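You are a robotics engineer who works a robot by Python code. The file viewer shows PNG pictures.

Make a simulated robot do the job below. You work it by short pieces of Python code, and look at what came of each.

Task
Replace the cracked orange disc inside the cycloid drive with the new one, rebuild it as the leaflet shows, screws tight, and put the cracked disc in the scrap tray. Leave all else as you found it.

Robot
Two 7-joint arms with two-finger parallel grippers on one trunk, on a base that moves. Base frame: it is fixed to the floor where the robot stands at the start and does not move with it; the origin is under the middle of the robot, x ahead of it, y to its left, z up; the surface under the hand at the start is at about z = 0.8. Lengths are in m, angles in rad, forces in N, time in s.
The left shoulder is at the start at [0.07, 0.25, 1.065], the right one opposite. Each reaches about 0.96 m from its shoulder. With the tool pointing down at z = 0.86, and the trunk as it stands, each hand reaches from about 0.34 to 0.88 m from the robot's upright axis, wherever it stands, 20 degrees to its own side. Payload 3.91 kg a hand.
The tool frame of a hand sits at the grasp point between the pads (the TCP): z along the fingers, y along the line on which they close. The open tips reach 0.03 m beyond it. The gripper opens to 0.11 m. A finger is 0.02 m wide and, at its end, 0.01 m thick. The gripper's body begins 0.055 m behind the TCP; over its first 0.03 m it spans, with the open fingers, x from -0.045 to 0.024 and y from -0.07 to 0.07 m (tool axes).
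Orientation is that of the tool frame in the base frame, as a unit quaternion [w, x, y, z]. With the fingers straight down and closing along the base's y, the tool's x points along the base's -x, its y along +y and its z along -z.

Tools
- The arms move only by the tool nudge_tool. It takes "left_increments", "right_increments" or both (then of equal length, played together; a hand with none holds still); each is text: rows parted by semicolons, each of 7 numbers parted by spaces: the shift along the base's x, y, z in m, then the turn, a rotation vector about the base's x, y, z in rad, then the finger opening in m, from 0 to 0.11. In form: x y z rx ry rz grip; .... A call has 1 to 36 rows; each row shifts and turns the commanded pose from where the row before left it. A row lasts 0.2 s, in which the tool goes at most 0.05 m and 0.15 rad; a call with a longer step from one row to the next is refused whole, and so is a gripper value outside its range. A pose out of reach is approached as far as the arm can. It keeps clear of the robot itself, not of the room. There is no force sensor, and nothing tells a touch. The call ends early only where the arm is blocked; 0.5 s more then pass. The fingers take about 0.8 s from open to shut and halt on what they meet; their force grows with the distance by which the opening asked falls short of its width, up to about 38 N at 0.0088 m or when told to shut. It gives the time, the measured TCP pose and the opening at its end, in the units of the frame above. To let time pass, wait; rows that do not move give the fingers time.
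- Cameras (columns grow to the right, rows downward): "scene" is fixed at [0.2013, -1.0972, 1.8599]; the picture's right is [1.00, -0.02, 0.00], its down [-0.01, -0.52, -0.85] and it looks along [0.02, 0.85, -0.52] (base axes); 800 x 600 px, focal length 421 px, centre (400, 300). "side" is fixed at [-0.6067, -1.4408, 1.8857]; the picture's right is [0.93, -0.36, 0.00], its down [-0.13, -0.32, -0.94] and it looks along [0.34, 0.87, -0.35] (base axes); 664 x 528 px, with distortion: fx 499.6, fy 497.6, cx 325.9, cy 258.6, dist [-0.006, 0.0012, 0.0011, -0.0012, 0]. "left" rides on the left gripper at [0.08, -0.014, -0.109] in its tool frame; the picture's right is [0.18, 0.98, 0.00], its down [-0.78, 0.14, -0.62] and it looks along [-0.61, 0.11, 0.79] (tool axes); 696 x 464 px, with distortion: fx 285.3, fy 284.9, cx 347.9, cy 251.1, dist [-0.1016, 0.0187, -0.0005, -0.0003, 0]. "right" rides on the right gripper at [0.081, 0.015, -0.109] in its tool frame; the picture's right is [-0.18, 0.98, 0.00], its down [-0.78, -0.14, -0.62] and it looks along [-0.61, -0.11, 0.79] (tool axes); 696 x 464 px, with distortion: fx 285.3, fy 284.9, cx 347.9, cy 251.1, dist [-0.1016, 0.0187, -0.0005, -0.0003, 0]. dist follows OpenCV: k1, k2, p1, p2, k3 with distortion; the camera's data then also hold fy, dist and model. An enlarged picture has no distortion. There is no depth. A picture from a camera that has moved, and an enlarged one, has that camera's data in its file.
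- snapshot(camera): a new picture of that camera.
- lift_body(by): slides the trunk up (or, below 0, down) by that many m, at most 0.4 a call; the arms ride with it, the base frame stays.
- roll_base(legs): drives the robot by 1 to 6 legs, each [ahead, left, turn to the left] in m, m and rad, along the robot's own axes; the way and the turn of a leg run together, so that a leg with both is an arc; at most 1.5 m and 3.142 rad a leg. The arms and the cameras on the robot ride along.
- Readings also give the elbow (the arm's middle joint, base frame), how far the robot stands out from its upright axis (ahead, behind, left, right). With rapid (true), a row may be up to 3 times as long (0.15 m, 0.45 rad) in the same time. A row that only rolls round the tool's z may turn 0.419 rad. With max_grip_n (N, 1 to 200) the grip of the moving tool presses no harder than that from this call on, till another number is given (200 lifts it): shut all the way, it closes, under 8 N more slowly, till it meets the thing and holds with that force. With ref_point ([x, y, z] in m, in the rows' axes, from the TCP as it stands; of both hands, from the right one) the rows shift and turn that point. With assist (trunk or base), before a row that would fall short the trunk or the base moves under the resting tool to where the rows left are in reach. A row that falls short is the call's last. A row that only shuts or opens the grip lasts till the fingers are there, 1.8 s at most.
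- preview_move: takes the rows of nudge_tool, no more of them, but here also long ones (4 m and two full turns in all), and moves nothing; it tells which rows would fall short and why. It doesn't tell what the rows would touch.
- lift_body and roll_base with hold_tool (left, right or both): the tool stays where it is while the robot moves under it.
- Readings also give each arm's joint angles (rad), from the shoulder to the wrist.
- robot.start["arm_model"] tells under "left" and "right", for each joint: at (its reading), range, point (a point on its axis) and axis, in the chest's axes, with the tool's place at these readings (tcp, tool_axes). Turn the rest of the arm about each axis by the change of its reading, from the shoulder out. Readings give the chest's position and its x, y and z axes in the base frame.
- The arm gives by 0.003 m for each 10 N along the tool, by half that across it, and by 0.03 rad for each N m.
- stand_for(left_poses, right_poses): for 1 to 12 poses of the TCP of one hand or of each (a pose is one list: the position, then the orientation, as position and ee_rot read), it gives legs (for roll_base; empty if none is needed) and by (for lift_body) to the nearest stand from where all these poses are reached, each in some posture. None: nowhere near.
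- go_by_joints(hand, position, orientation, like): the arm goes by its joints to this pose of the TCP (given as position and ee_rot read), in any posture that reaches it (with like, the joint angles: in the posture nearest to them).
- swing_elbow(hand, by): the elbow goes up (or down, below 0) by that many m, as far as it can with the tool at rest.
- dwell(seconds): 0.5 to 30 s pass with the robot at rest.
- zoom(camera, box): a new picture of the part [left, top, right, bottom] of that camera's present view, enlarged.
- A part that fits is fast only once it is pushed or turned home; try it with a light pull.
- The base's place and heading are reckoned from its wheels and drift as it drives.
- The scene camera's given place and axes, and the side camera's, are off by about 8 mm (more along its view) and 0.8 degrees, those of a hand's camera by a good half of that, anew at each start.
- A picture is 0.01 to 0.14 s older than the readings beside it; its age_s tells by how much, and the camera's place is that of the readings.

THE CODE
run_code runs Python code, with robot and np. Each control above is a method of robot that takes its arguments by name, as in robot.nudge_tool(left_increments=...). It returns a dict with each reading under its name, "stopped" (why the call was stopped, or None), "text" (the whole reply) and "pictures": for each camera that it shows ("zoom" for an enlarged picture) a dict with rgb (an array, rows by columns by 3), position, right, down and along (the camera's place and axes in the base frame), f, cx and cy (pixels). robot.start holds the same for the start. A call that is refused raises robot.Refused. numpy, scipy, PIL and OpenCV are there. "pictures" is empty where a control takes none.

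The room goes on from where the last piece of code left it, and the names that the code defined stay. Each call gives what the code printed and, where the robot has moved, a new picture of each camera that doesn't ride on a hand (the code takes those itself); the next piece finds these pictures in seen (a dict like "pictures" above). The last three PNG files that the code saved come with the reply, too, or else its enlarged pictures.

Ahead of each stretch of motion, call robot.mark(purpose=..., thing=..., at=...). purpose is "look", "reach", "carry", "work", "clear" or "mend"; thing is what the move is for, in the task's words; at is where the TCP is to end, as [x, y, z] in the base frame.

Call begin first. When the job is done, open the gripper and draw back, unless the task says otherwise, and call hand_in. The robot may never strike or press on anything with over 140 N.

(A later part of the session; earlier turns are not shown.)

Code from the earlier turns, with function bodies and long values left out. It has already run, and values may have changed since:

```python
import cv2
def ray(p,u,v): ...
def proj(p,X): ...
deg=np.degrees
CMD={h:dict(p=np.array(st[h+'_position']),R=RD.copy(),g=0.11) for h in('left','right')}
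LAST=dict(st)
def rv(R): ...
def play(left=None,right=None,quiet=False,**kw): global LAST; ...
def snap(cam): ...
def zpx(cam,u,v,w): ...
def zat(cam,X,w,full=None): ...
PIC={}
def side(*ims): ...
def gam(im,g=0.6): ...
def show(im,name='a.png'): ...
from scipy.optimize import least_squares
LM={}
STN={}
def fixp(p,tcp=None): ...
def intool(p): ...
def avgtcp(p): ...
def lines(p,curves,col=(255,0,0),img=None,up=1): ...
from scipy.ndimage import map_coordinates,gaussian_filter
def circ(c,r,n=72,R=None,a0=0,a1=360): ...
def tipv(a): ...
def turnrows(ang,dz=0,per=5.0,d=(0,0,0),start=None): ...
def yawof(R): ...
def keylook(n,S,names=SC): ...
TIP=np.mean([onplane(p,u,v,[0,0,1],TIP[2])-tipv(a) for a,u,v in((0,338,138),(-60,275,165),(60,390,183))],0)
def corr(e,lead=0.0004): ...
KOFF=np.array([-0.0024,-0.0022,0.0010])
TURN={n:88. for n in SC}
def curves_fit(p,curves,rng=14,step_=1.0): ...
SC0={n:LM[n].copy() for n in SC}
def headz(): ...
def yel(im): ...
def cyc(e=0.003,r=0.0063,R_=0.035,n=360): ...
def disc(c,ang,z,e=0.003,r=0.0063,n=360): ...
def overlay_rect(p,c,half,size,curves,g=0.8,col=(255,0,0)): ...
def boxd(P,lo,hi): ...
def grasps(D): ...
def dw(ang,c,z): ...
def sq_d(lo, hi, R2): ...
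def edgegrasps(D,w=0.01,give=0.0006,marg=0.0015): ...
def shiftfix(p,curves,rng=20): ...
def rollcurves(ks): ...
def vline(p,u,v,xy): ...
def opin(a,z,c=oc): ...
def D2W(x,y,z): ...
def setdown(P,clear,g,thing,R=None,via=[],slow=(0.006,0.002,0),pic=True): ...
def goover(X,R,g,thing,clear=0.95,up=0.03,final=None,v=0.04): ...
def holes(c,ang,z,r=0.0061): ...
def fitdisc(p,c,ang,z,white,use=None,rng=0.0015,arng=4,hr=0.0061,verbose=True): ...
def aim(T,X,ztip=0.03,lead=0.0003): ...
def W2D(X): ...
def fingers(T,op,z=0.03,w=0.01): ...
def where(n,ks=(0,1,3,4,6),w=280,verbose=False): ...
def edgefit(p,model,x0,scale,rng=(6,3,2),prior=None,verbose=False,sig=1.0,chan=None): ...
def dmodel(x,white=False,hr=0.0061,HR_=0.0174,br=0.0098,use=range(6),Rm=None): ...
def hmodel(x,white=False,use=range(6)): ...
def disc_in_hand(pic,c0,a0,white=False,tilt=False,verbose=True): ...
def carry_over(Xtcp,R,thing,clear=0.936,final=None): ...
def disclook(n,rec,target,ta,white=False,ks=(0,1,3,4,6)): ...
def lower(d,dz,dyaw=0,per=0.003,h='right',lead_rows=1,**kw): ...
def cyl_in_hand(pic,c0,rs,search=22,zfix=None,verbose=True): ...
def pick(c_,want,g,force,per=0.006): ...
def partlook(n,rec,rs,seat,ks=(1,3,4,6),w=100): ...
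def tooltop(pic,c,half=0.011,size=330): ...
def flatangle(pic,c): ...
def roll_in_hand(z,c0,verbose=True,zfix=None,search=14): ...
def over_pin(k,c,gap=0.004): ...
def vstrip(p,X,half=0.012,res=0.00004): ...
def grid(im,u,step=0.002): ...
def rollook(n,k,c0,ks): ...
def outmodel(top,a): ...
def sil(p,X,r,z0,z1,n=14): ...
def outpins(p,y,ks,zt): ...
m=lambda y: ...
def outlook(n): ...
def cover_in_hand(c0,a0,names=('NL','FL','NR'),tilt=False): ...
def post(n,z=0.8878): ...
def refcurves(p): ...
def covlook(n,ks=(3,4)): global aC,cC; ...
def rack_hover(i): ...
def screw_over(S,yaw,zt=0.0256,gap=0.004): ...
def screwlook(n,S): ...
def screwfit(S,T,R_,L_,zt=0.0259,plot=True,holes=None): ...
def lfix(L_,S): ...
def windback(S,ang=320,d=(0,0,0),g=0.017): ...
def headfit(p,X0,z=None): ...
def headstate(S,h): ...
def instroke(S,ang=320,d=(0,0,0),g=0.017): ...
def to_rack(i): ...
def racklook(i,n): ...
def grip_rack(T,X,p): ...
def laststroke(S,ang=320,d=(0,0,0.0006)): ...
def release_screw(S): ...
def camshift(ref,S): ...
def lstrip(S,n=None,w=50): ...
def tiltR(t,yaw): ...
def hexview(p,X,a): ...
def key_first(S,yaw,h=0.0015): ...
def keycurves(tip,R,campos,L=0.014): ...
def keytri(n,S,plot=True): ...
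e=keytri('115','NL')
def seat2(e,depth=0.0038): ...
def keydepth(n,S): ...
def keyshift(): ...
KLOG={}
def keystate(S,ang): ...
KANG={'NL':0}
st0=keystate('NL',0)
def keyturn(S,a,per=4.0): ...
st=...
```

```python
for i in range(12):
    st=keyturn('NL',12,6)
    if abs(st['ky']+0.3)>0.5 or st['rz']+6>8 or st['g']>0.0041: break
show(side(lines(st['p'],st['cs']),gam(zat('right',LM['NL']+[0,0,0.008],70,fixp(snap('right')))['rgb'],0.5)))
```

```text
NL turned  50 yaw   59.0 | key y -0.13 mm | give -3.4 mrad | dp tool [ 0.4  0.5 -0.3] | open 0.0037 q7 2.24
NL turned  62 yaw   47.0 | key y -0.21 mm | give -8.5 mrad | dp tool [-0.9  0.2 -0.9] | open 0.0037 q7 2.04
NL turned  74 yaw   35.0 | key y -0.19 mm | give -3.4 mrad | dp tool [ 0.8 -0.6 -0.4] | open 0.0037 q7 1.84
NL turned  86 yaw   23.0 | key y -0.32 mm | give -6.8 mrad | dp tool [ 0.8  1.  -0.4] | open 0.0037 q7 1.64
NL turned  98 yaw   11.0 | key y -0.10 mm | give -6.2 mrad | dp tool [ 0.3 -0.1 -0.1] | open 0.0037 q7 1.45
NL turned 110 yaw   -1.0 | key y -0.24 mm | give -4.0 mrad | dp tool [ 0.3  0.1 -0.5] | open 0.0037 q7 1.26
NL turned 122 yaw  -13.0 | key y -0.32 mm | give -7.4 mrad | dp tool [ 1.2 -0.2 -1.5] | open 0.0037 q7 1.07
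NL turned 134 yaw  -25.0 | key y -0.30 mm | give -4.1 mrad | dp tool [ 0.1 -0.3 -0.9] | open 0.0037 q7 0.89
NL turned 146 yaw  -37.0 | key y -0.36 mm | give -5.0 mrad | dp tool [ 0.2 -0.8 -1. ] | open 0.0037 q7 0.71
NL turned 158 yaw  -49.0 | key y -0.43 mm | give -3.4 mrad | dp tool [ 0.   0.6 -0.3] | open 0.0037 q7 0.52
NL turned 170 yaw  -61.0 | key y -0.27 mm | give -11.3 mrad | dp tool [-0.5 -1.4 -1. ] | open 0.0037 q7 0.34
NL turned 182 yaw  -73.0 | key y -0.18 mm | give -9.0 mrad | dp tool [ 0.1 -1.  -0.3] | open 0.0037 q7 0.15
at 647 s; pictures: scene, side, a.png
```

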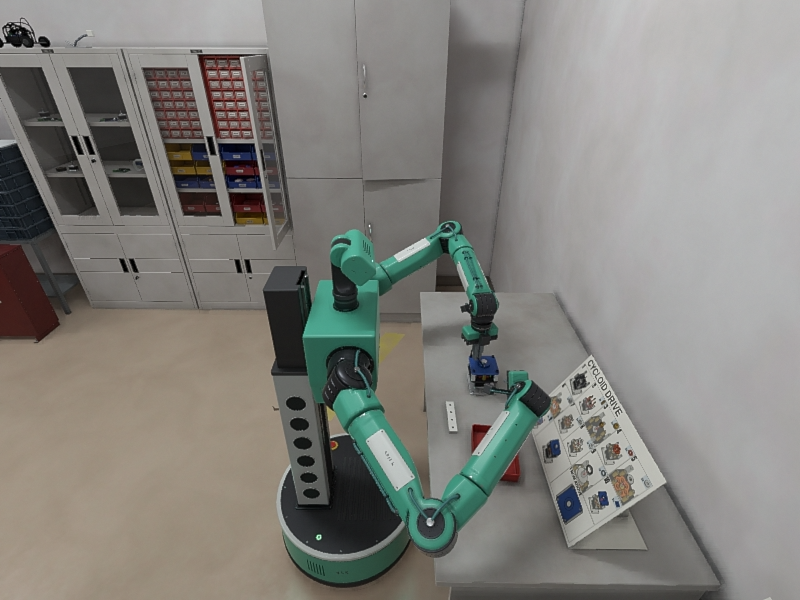

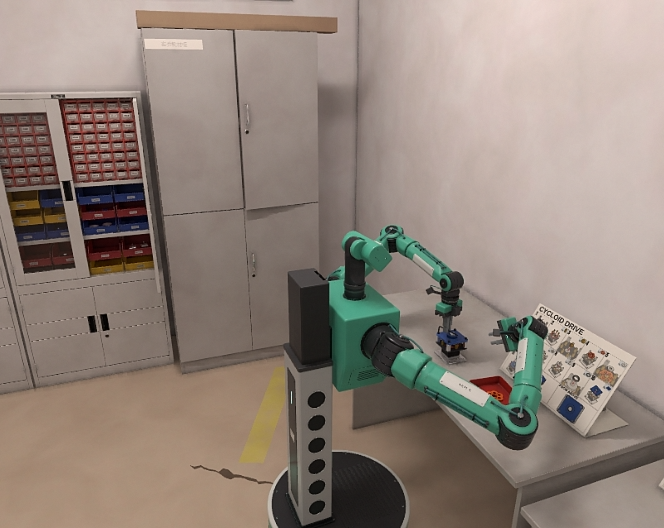

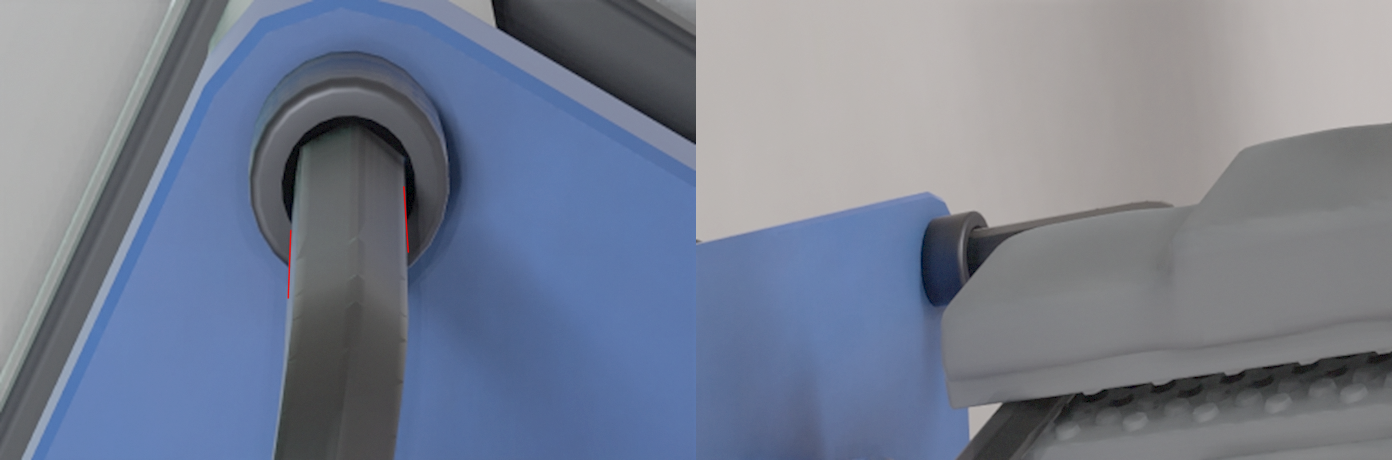

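```python
print([k for k in PIC if k[0]=='R' and any(ch.isdigit() for ch in k) and int(''.join(ch for ch in k if ch.isdigit())[:3])<23])
f=snap('right');PIC['R117']=f;ims=[]
for S in ('NL','FL','NR','FR'):
    z=fixp(zat('right',LM[S]-[0,0,0.003],45,fixp(f)));PIC['R117'+S]=z
    a,s1,u=vstrip(z,LM[S]-[0,0,0.005],half=0.011,res=0.00005);ims.append(grid(gam(a,0.5),u))
show(side(*ims))
```

```text
['R0', 'R0NL', 'R0NR', 'R0FL', 'R0FR', 'R0rk1', 'R0rk2', 'R0key', 'R0bNR', 'R0bFR', 'R0f1', 'R0f2', 'R1', 'R1k', 'R1k1', 'R1k2', 'R1f1', 'R1f2', 'R0d', 'R0r', 'R0k', 'R2', 'R2k', 'R2k1', 'R3', 'R3k', 'R4', 'R4NL', 'R4NR', 'R4FL', 'R4FR', 'R4k', 'R5', 'R5k', 'R6', 'R6z', 'R6NL', 'R6NR', 'R6FL', 'R6FR', 'R6k', 'R7', 'R7z', 'R8', 'R8z', 'R9', 'R9z', 'R10', 'R10z', 'R11', 'R11z', 'R12', 'R12z', 'R13', 'R13z', 'R14', 'R14z', 'R15', 'R15z', 'R16', 'R16z', 'R16NL', 'R16NR', 'R16FL', 'R16FR', 'R16k', 'R17', 'R17z', 'R18', 'R18z', 'R19', 'R19z', 'R20', 'R20z', 'R21', 'R21z', 'R21NL', 'R21NR', 'R21FL', 'R21FR', 'R22', 'R22z', 'R22NL', 'R22NR', 'R22FL']
at 647 s; pictures: a.png
```

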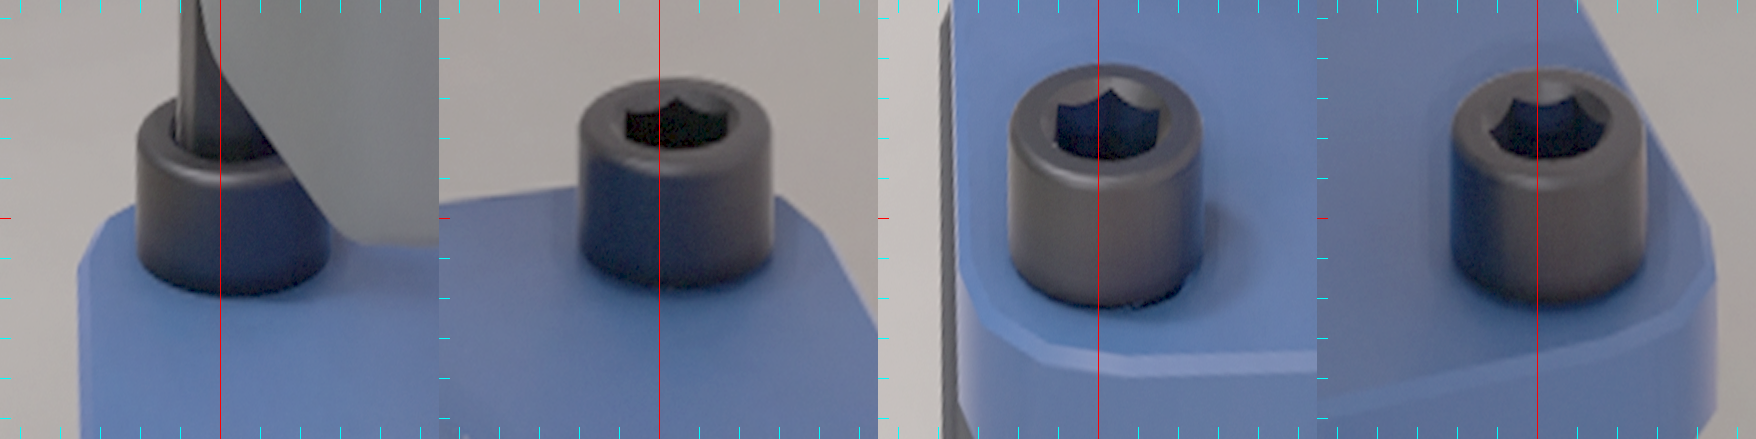

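```python
rows_=[]
for n in ('6','21','117'):
    ims=[]
    for S in ('NL','FL','NR','FR'):
        z=PIC['R'+n+S];z=z if n=='117' else fixp(z)
        a,s1,u=vstrip(z,SC0[S]-[0,0,0.008],half=0.012,res=0.00006);ims.append(grid(gam(a,0.5),u))
    print(n,z['position']);rows_.append(side(*ims))
show(np.vstack(rows_))
```

```text
6 [ 0.4492 -0.2666  1.0717]
21 [0.4087 0.0521 1.0389]
117 [ 0.4521 -0.2687  1.0736]
at 647 s; pictures: a.png
```

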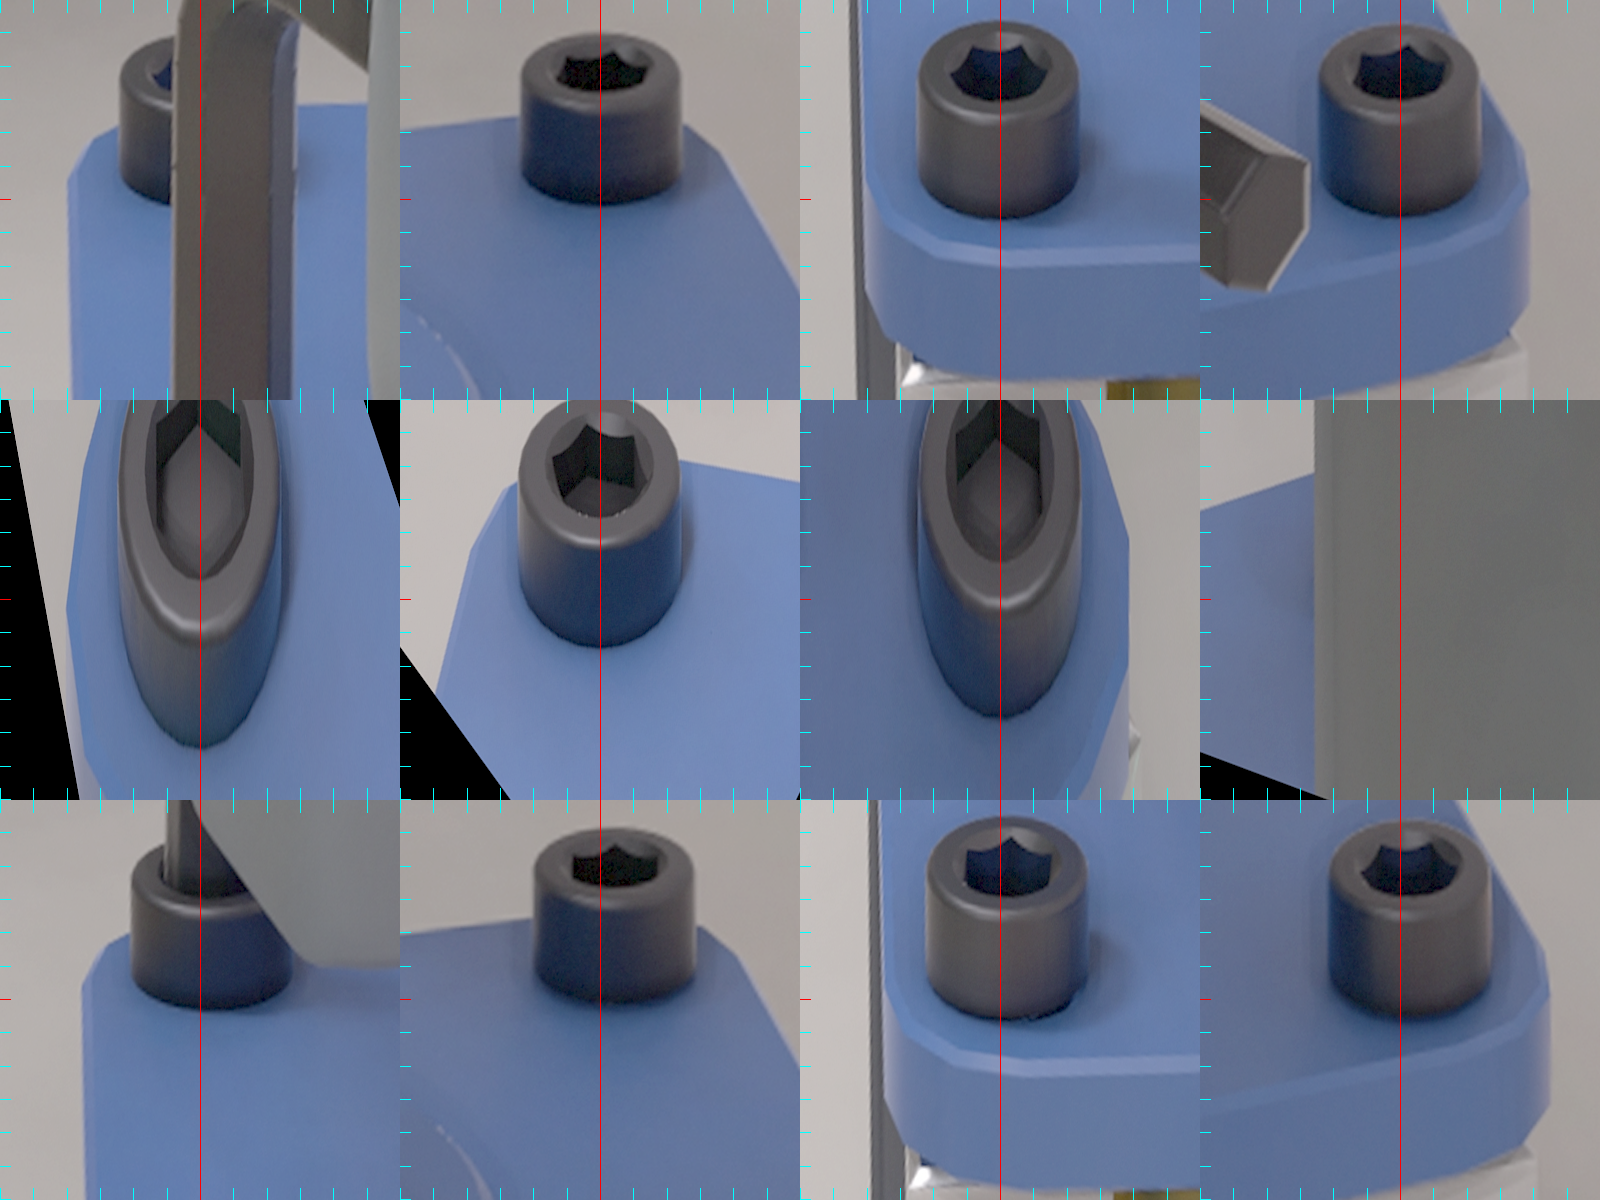

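```python
for i in range(7):
    st=keyturn('NL',10,5)
    if abs(st['ky']+0.28)>0.4 or st['rz']+6>7 or st['g']>0.0041: break
z=fixp(zat('right',LM['NL']-[0,0,0.003],45,fixp(snap('right'))));a,s1,u=vstrip(z,SC0['NL']-[0,0,0.008],half=0.012,res=0.00006)
show(side(lines(st['p'],st['cs']),grid(gam(a,0.5),u)))
```

```text
NL turned 192 yaw  -83.0 | key y -0.45 mm | give -2.2 mrad | dp tool [ 0.4 -0.9 -0.6] | open 0.0037 q7 0.01
NL turned 202 yaw  -93.0 | key y -0.63 mm | give -4.3 mrad | dp tool [ 0.2 -0.  -0.6] | open 0.0037 q7 -0.15
NL turned 212 yaw -103.0 | key y -0.74 mm | give -4.0 mrad | dp tool [-0.7 -0.3 -0.7] | open 0.0037 q7 -0.30
at 650 s; pictures: scene, side, a.png
```

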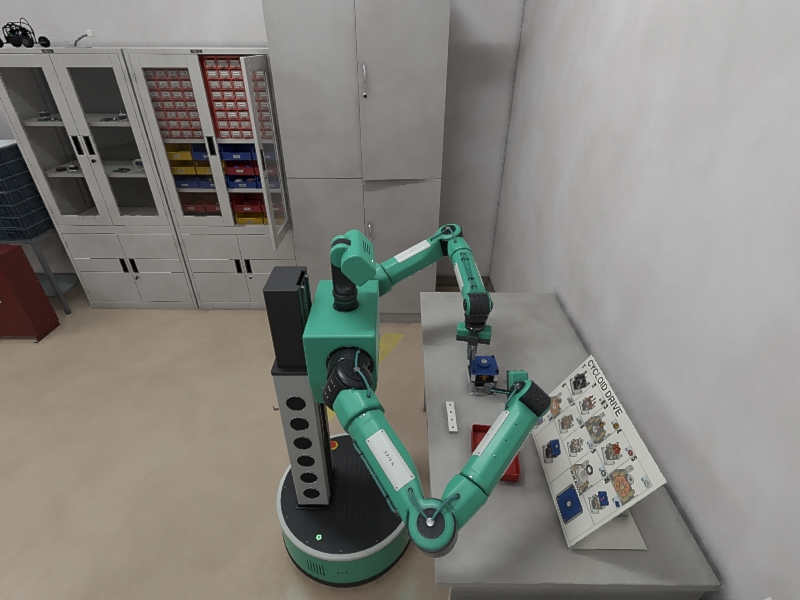

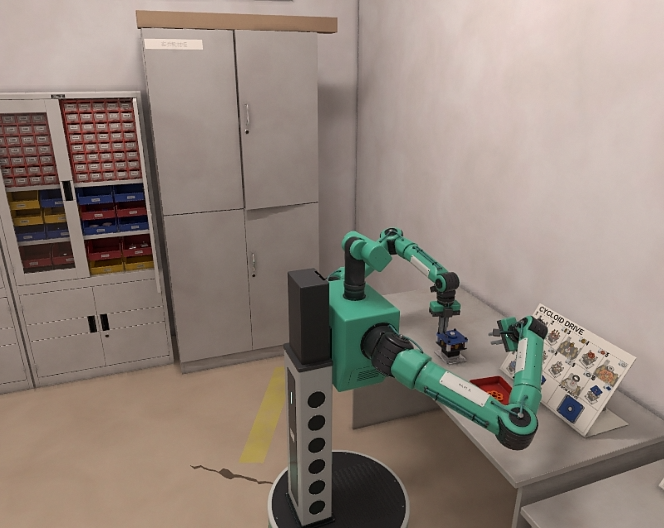

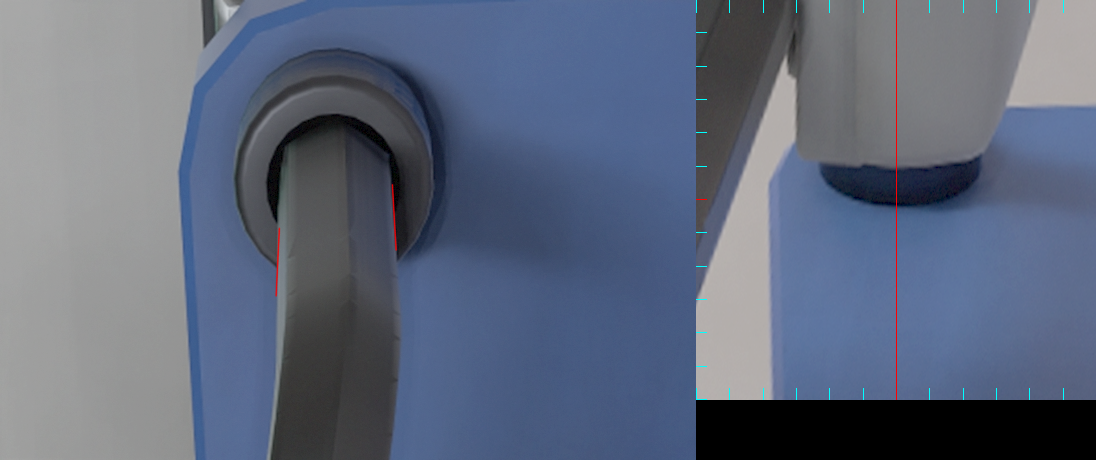

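```python
for i in range(8):
    st=keyturn('NL',6,3)
    if st['ky']<-1.6 or st['rz']+6>13 or st['g']>0.0046: break
z=fixp(zat('right',LM['NL']+[0,0,0.008],70,fixp(snap('right'))))
show(side(lines(st['p'],st['cs']),gam(z['rgb'])))
```

```text
NL turned 218 yaw -109.0 | key y -0.86 mm | give +2.9 mrad | dp tool [ 0.4  1.3 -1.6] | open 0.0037 q7 -0.39
NL turned 224 yaw -115.0 | key y -0.75 mm | give -0.9 mrad | dp tool [ 0.7  0.  -0.4] | open 0.0037 q7 -0.48
NL turned 230 yaw -121.0 | key y -0.68 mm | give +1.6 mrad | dp tool [-0.9 -0.7 -1.4] | open 0.0037 q7 -0.57
NL turned 236 yaw -127.0 | key y -0.73 mm | give +3.8 mrad | dp tool [-0.2 -0.1 -1.3] | open 0.0037 q7 -0.68
NL turned 242 yaw -133.0 | key y -0.68 mm | give -2.7 mrad | dp tool [-0.6 -0.2 -1. ] | open 0.0037 q7 -0.78
NL turned 248 yaw -139.0 | key y -0.65 mm | give +1.7 mrad | dp tool [-0.   0.4 -1.1] | open 0.0037 q7 -0.88
NL turned 254 yaw -145.0 | key y -0.74 mm | give -2.4 mrad | dp tool [ 0.2  0.2 -1.3] | open 0.0037 q7 -0.98
NL turned 260 yaw -151.0 | key y -0.73 mm | give +0.2 mrad | dp tool [-0.9 -0.7 -1.4] | open 0.0037 q7 -1.08
at 656 s; pictures: scene, side, a.png
```

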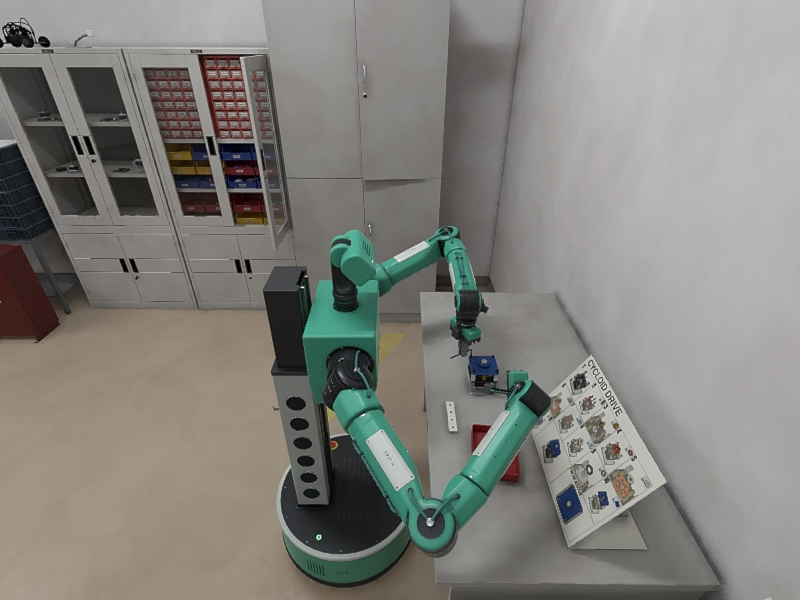

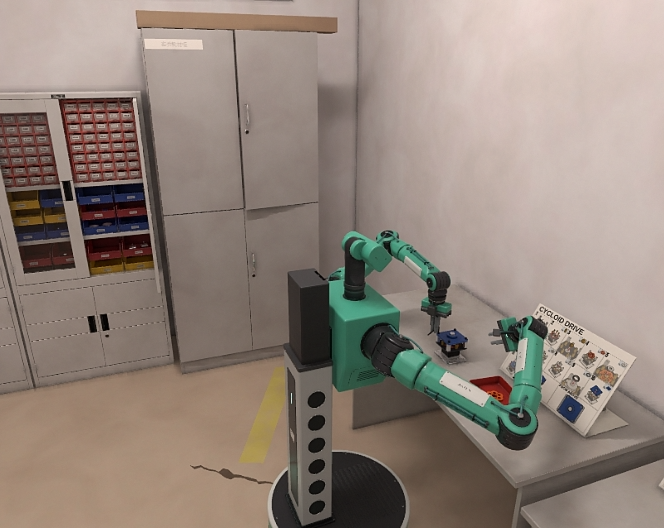

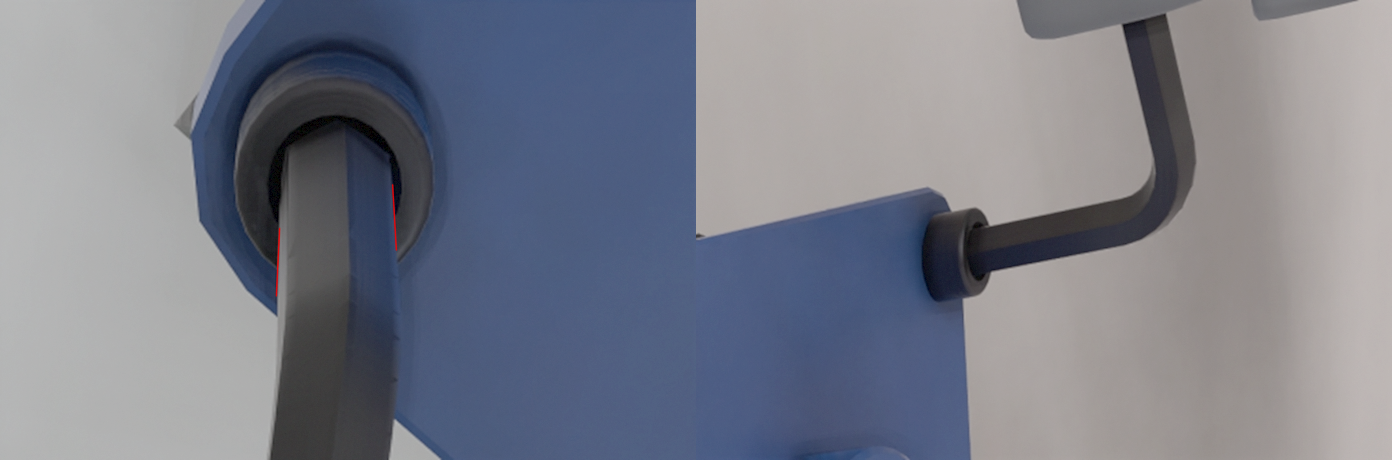

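```python
def headpos(z,S,h=0.0,front=False):
    top=SC0[S]+[0,0,h];v=z['position']-top;a0=deg(np.arctan2(v[1],v[0]));a=-v.copy();a[2]=0;a/=np.linalg.norm(a);s=np.cross(a,[0,0,1.])
    def m(y):
        t=top+y[0]*s+[0,0,y[1]]
        return [circ(t,0.00325,30,a0=a0-85,a1=a0+(0 if front else 85)),circ(t-[0,0,0.0002],0.0046,20,a0=a0-175+(50 if front else 0),a1=a0-100)]+([] if front else [circ(t-[0,0,0.0002],0.0046,20,a0=a0+100,a1=a0+175)])+sil(z,t,0.0048,t[2]-0.0045,t[2]-0.001,10)[(1 if front else 0):]
    sh,s_=curves_fit(z,m([0,0]),30);uv=proj(z,top)[0]+sh;d=ray(z,*uv);X=z['position']+d*((top-z['position'])@a)/(d@a)
    y=edgefit(z,m,[(X-top)@s,X[2]-top[2]],[1e-3,1e-3],rng=(3,2));return y*1e3+[0,h*1e3],lines(z,m(y))[110:350,230:470]
f=snap('right');PIC['R118']=f
for S in ('NL','FL','NR','FR'): PIC['R118'+S]=fixp(zat('right',LM[S]-[0,0,0.003],45,fixp(f)))
rows_=[]
for n in ('6','16','117','118'):
    ims=[];out=[]
    for S in ('NL','FL','NR','FR'):
        z=PIC['R'+n+S];z=z if n in('117','118') else fixp(z)
        y,im=headpos(z,S,0.0002,front=(S=='NL'));ims.append(im);out.append((S,np.round(y,2)))
    print(n,out);rows_.append(side(*ims))
show(np.vstack(rows_))
```

```text
6 [('NL', array([ 0.03, -0.02])), ('FL', array([-0.01,  0.05])), ('NR', array([-0.08,  0.08])), ('FR', array([-0.12,  0.01]))]
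16 [('NL', array([ 0.07, -0.14])), ('FL', array([0.04, 0.15])), ('NR', array([0.56, 0.32])), ('FR', array([0.43, 0.64]))]
117 [('NL', array([ 0.65, -0.23])), ('FL', array([0.82, 0.39])), ('NR', array([0.43, 0.34])), ('FR', array([0.45, 0.21]))]
118 [('NL', array([ 0.22, -0.02])), ('FL', array([0.31, 0.61])), ('NR', array([0.08, 0.64])), ('FR', array([0.08, 0.57]))]
at 656 s; pictures: a.png
```

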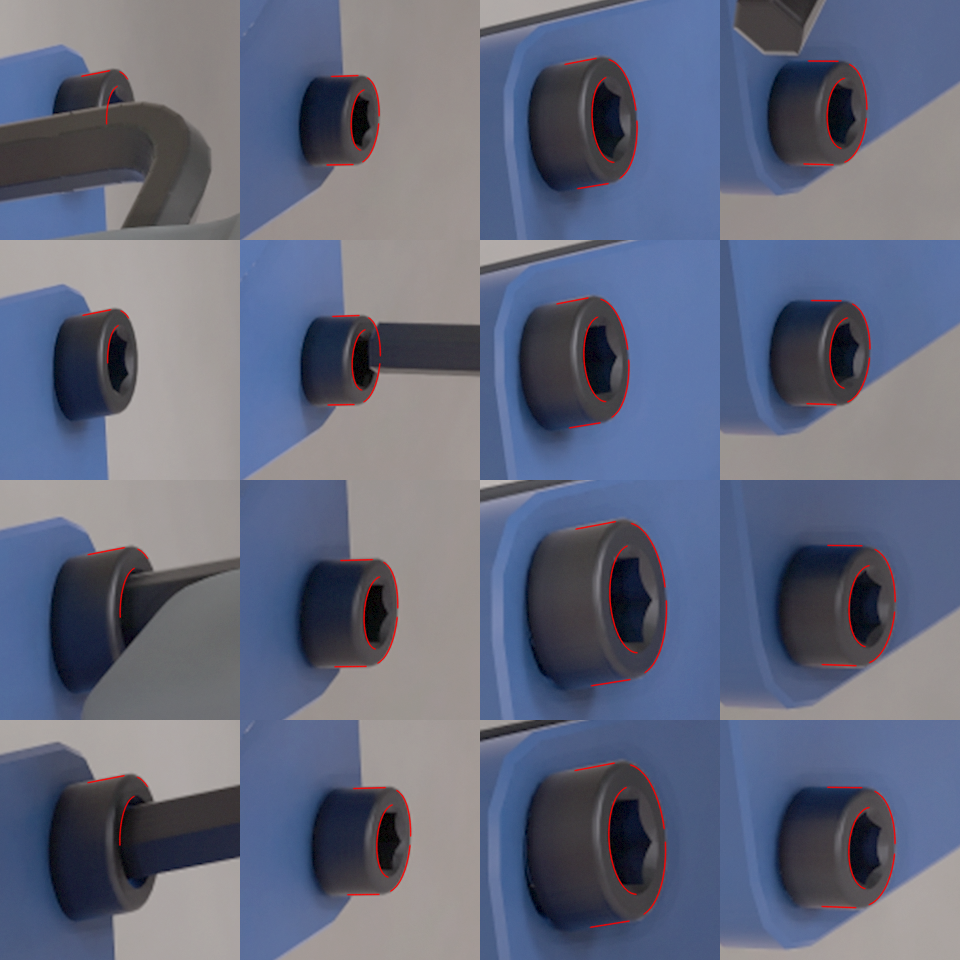

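```python
for i in range(7):
    st=keyturn('NL',7,3.5)
    if st['ky']<-1.2 or st['rz']+6>14 or st['g']>0.0043 or st['ky']>-0.35: break
z=fixp(zat('right',LM['NL']+[0,0,0.008],70,fixp(snap('right'))))
show(side(lines(st['p'],st['cs']),gam(z['rgb'])))
```

```text
NL turned 267 yaw -158.0 | key y -0.75 mm | give +2.5 mrad | dp tool [-1.1  0.5 -1.5] | open 0.0037 q7 -1.20
NL turned 274 yaw -165.0 | key y -0.75 mm | give +1.5 mrad | dp tool [ 0.3 -0.2 -1.2] | open 0.0037 q7 -1.32
NL turned 281 yaw -172.0 | key y -0.78 mm | give +1.2 mrad | dp tool [-0.8  0.4 -1.2] | open 0.0037 q7 -1.45
NL turned 288 yaw -179.0 | key y -0.67 mm | give -2.6 mrad | dp tool [-1.1 -0.8 -1.5] | open 0.0037 q7 -1.57
NL turned 295 yaw  174.0 | key y -0.77 mm | give +2.9 mrad | dp tool [-0.6  0.3 -1.7] | open 0.0037 q7 -1.69
NL turned 302 yaw  167.0 | key y -0.90 mm | give +3.6 mrad | dp tool [-0.6  1.  -1.5] | open 0.0037 q7 -1.83
NL turned 309 yaw  160.0 | key y -0.80 mm | give -2.0 mrad | dp tool [-0.1  0.2 -1.3] | open 0.0037 q7 -1.96
at 661 s; pictures: scene, side, a.png
```

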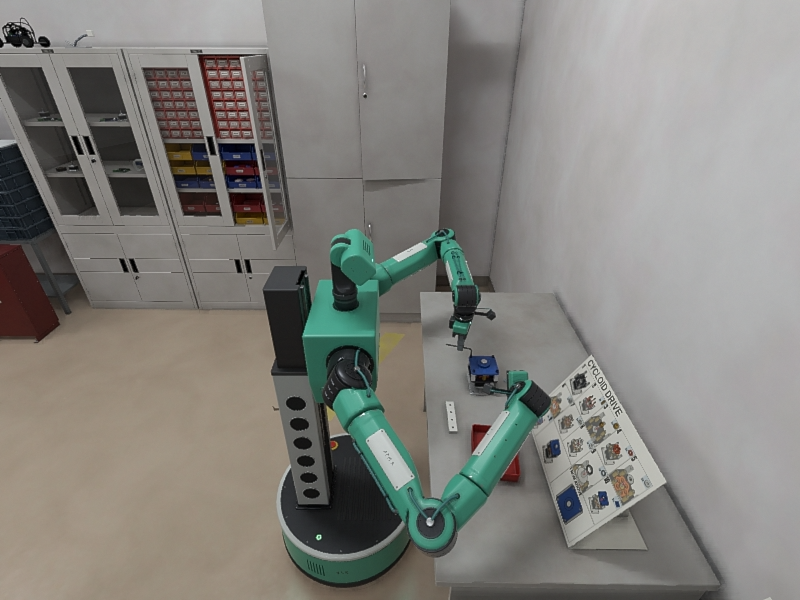

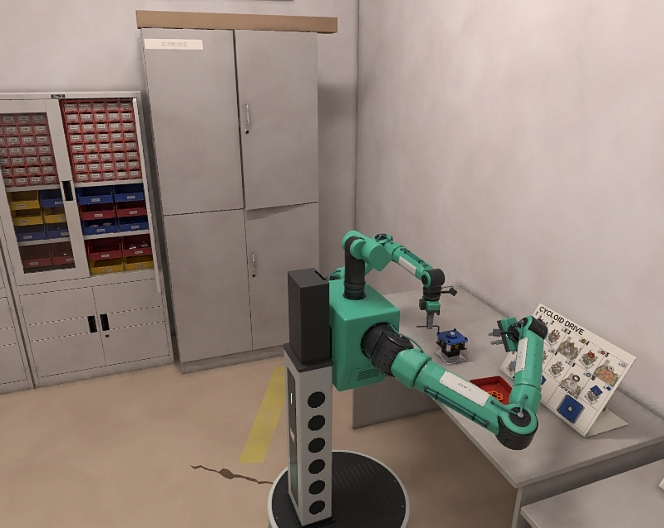

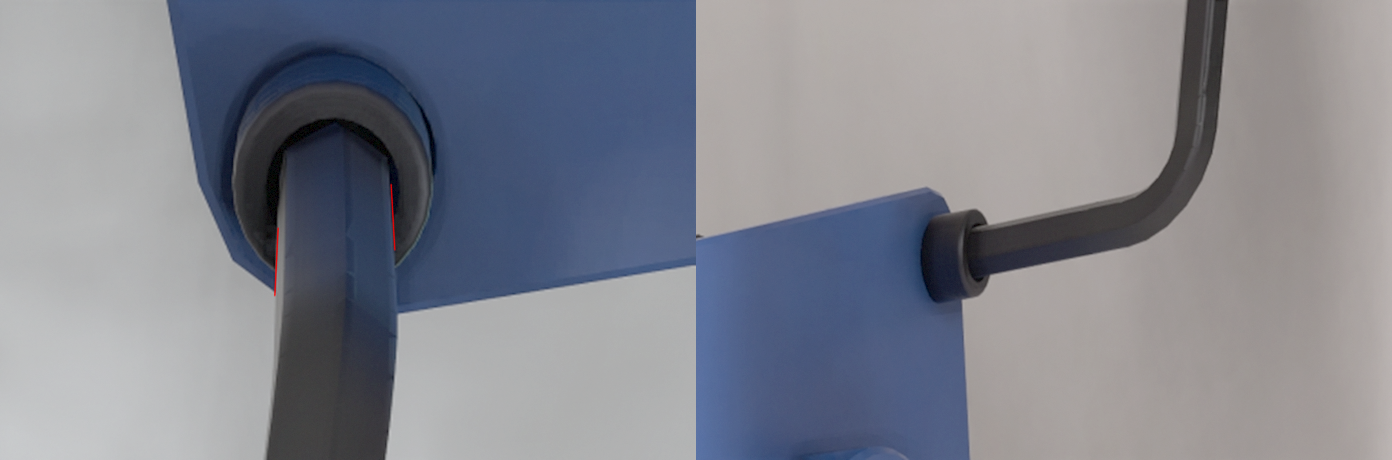

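```python
f=snap('right');PIC['R119']=f
for S in ('NL','FL','NR','FR'): PIC['R119'+S]=fixp(zat('right',LM[S]-[0,0,0.003],45,fixp(f)))
def edge_u(z,X,direction,half=0.0009,n=15,span=None):
    pass
ext={k:PIC['R117NL'][k] for k in('position','right','down','along')}
ims=[]
for n in ('117','118','119'):
    out=[]
    for S in ('NL','FL','NR','FR'):
        z=dict(PIC['R'+n+S],**ext);y,im=headpos(z,S,0.0002,front=(S=='NL'));out.append(np.round(y,2))
    z=dict(PIC['R'+n+'NL'],**ext);a,s1,u=vstrip(z,SC0['NL']-[0,0,0.003],half=0.009,res=0.00003);ims.append(gam(a,0.5));print(n,out)
g=[np.sqrt(i.astype(float).mean(2)) for i in ims]
im=side(*ims).copy()
for y in range(0,600,33): cv2.line(im,(0,y),(im.shape[1],y),(255,0,0),1) if y in(132,264,363,462) else None
show(im)
```

```text
117 [array([ 0.65, -0.23]), array([0.82, 0.39]), array([0.43, 0.34]), array([0.45, 0.21])]
118 [array([ 0.78, -0.32]), array([0.94, 0.33]), array([0.51, 0.25]), array([0.6, 0.2])]
119 [array([ 0.88, -0.42]), array([1.05, 0.29]), array([0.66, 0.25]), array([0.7 , 0.18])]
at 661 s; pictures: a.png
```

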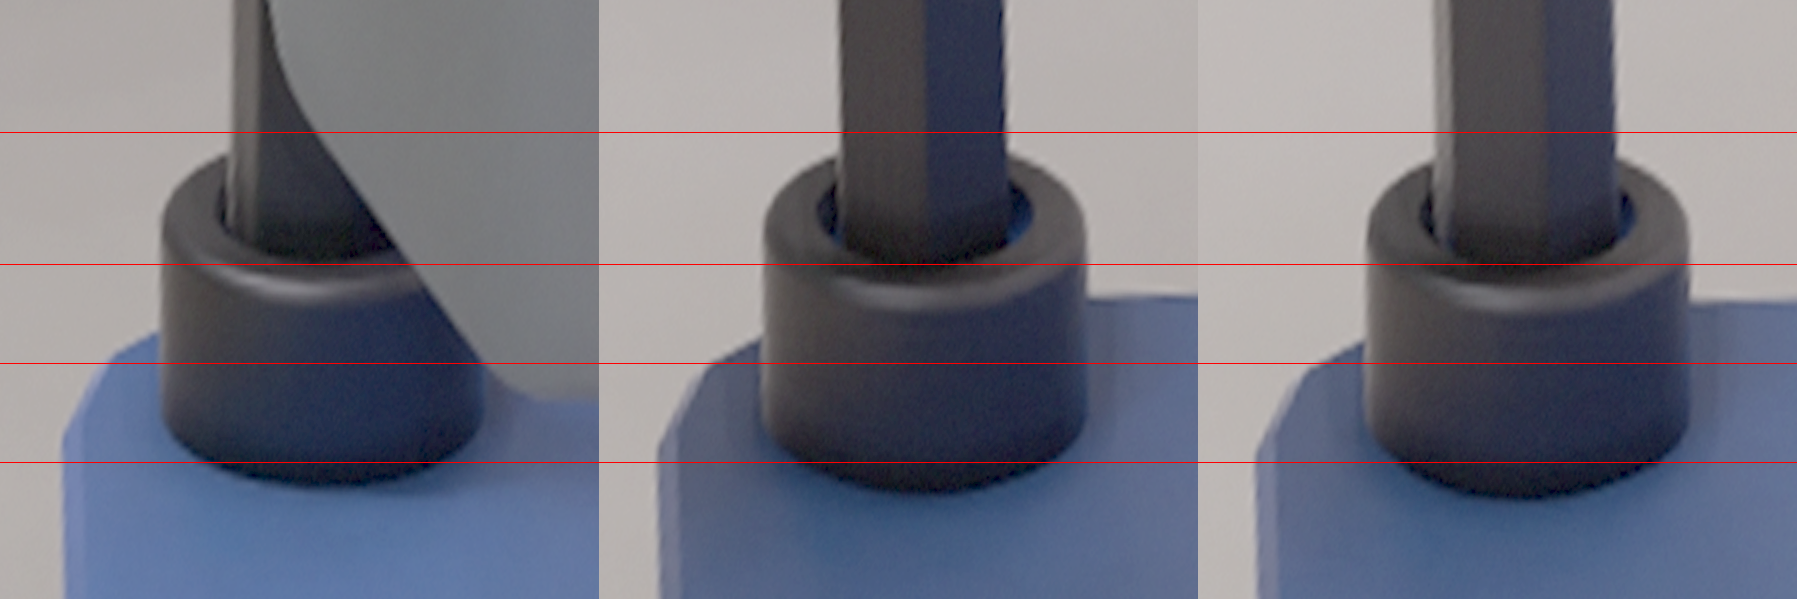

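```python
sel=[s for s in KLOG['NL'] if s['ang'] in(0,110,182,212,224,236,248,260,274,288,302,309)]
ims=[]
for s in sel:
    u0=int(round(348+s['ky']*24));im=s['p']['rgb'][90:240,u0-75:u0+85].astype(float);im=(np.clip(im/np.percentile(im,90),0,1)**0.6*255).astype(np.uint8)
    im=cv2.resize(im,None,fx=2.4,fy=2.4,interpolation=cv2.INTER_CUBIC);cv2.putText(im,str(s['ang']),(5,25),0,0.8,(255,0,0),2);ims.append(im)
show(np.vstack([side(*ims[i:i+4]) for i in(0,4,8)]))
```

```text
at 661 s; pictures: a.png
```

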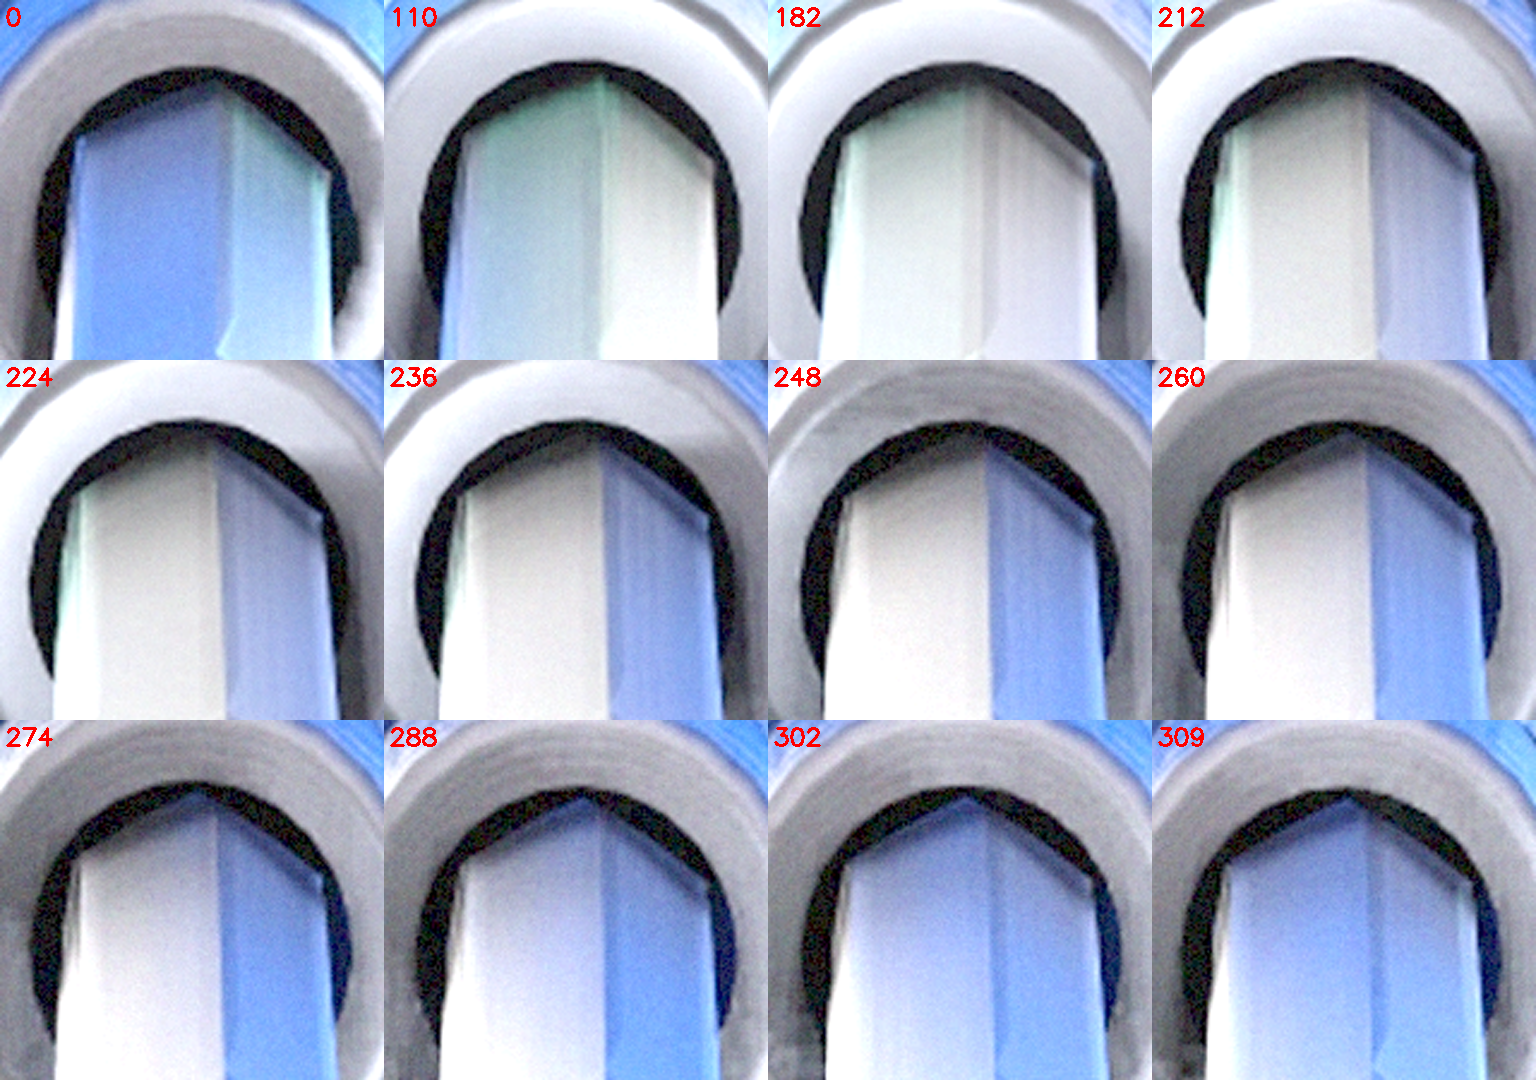

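```python
def ky_of(z):
    p=intool(z);cs=[np.linspace(TIP+tipv(a)-[0,0,0.008],TIP+tipv(a)-[0,0,0.014],30) for a in (-120,60)]
    im=np.sqrt(p['rgb'].astype(float).mean(2)+1);gx=gaussian_filter(im,1.2,order=(0,1));uv=np.concatenate([proj(p,c) for c in cs]);g=np.arange(-90,90,0.25);lim=np.percentile(np.abs(gx),98)
    S_=[np.minimum(np.abs(map_coordinates(gx,[uv[:,1],uv[:,0]+d],order=1)),lim).mean()/lim for d in g];d=g[int(np.argmax(S_))]
    X=TIP-[0,0,0.012];return d/(proj(p,X+[0,0.001,0])[0]-proj(p,X)[0])[0],max(S_)
ims=[]
for n in range(6,22):
    k='L%dz'%n
    if k not in PIC: continue
    f=PIC['L%d'%n];cp,cR=f['cmd'][:2];T=STN.get(('left',f['k']),None) or avgtcp(f);tip=T[0]+T[1]@TIP;S=min(SC0,key=lambda m:np.linalg.norm(SC0[m]-tip))
    ky,sc=ky_of(PIC[k]);print(n,S,'tip z %.1f'%((tip-SC0[S])[2]*1e3),'yaw %.1f'%yawof(cR),'give %.1f / %.1f'%(rv(T[1]@cR.T)[2]*1e3,rv(avgtcp(f)[1]@cR.T)[2]*1e3),'ky %.2f (%.2f)'%(ky,sc))
    im=gam(PIC[k]['rgb'],0.5)[60:400,180:520].copy();cv2.putText(im,'%d %s'%(n,S),(5,25),0,0.8,(255,0,0),2);ims.append(im)
while len(ims)%5: ims.append(ims[0]*0)
show(np.vstack([side(*ims[i:i+5]) for i in range(0,len(ims),5)]))
print(TURN)
```

```text
6 NR tip z 14.3 yaw -61.6 give 1.9 / 2.5 ky -0.43 (0.76)
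7 NR tip z 1.3 yaw -61.6 give 1.5 / 1.6 ky -0.44 (1.00)
8 NR tip z 0.2 yaw -61.6 give 3.0 / 2.4 ky -0.46 (0.97)
9 NR tip z -0.6 yaw -61.6 give 1.7 / 0.8 ky -0.42 (0.95)
10 NR tip z -3.1 yaw -61.6 give 2.6 / 2.8 ky -0.49 (1.00)
11 NR tip z -3.0 yaw -41.6 give -3.5 / -3.5 ky -0.76 (1.00)
12 NR tip z -3.3 yaw 28.4 give -0.8 / -0.3 ky -0.62 (1.00)
13 FR tip z 1.8 yaw -61.6 give -1.1 / 0.1 ky -0.56 (0.85)
14 FR tip z -0.6 yaw -61.6 give -0.6 / 0.1 ky -0.51 (1.00)
15 FR tip z -3.7 yaw -61.6 give -0.1 / -0.3 ky -0.51 (1.00)
16 FL tip z 1.1 yaw -61.6 give -0.6 / -1.0 ky -1.24 (0.84)
17 FL tip z -0.9 yaw -61.6 give -0.1 / -0.2 ky -1.23 (0.83)
18 FL tip z -3.9 yaw -61.6 give -0.6 / -0.3 ky -1.19 (0.99)
19 NL tip z 0.8 yaw -61.6 give -4.3 / -4.1 ky -1.03 (0.80)
20 NL tip z -3.6 yaw -61.6 give -4.1 / -3.9 ky -1.01 (0.98)
21 NL tip z 67.8 yaw 0.0 give -3.5 / -3.4 ky -6.66 (0.00)
{'NL': np.float64(1662.8670698391768), 'NR': 2173.0, 'FL': np.float64(1663.4400276343076), 'FR': 1725.0}
at 661 s; pictures: a.png
```

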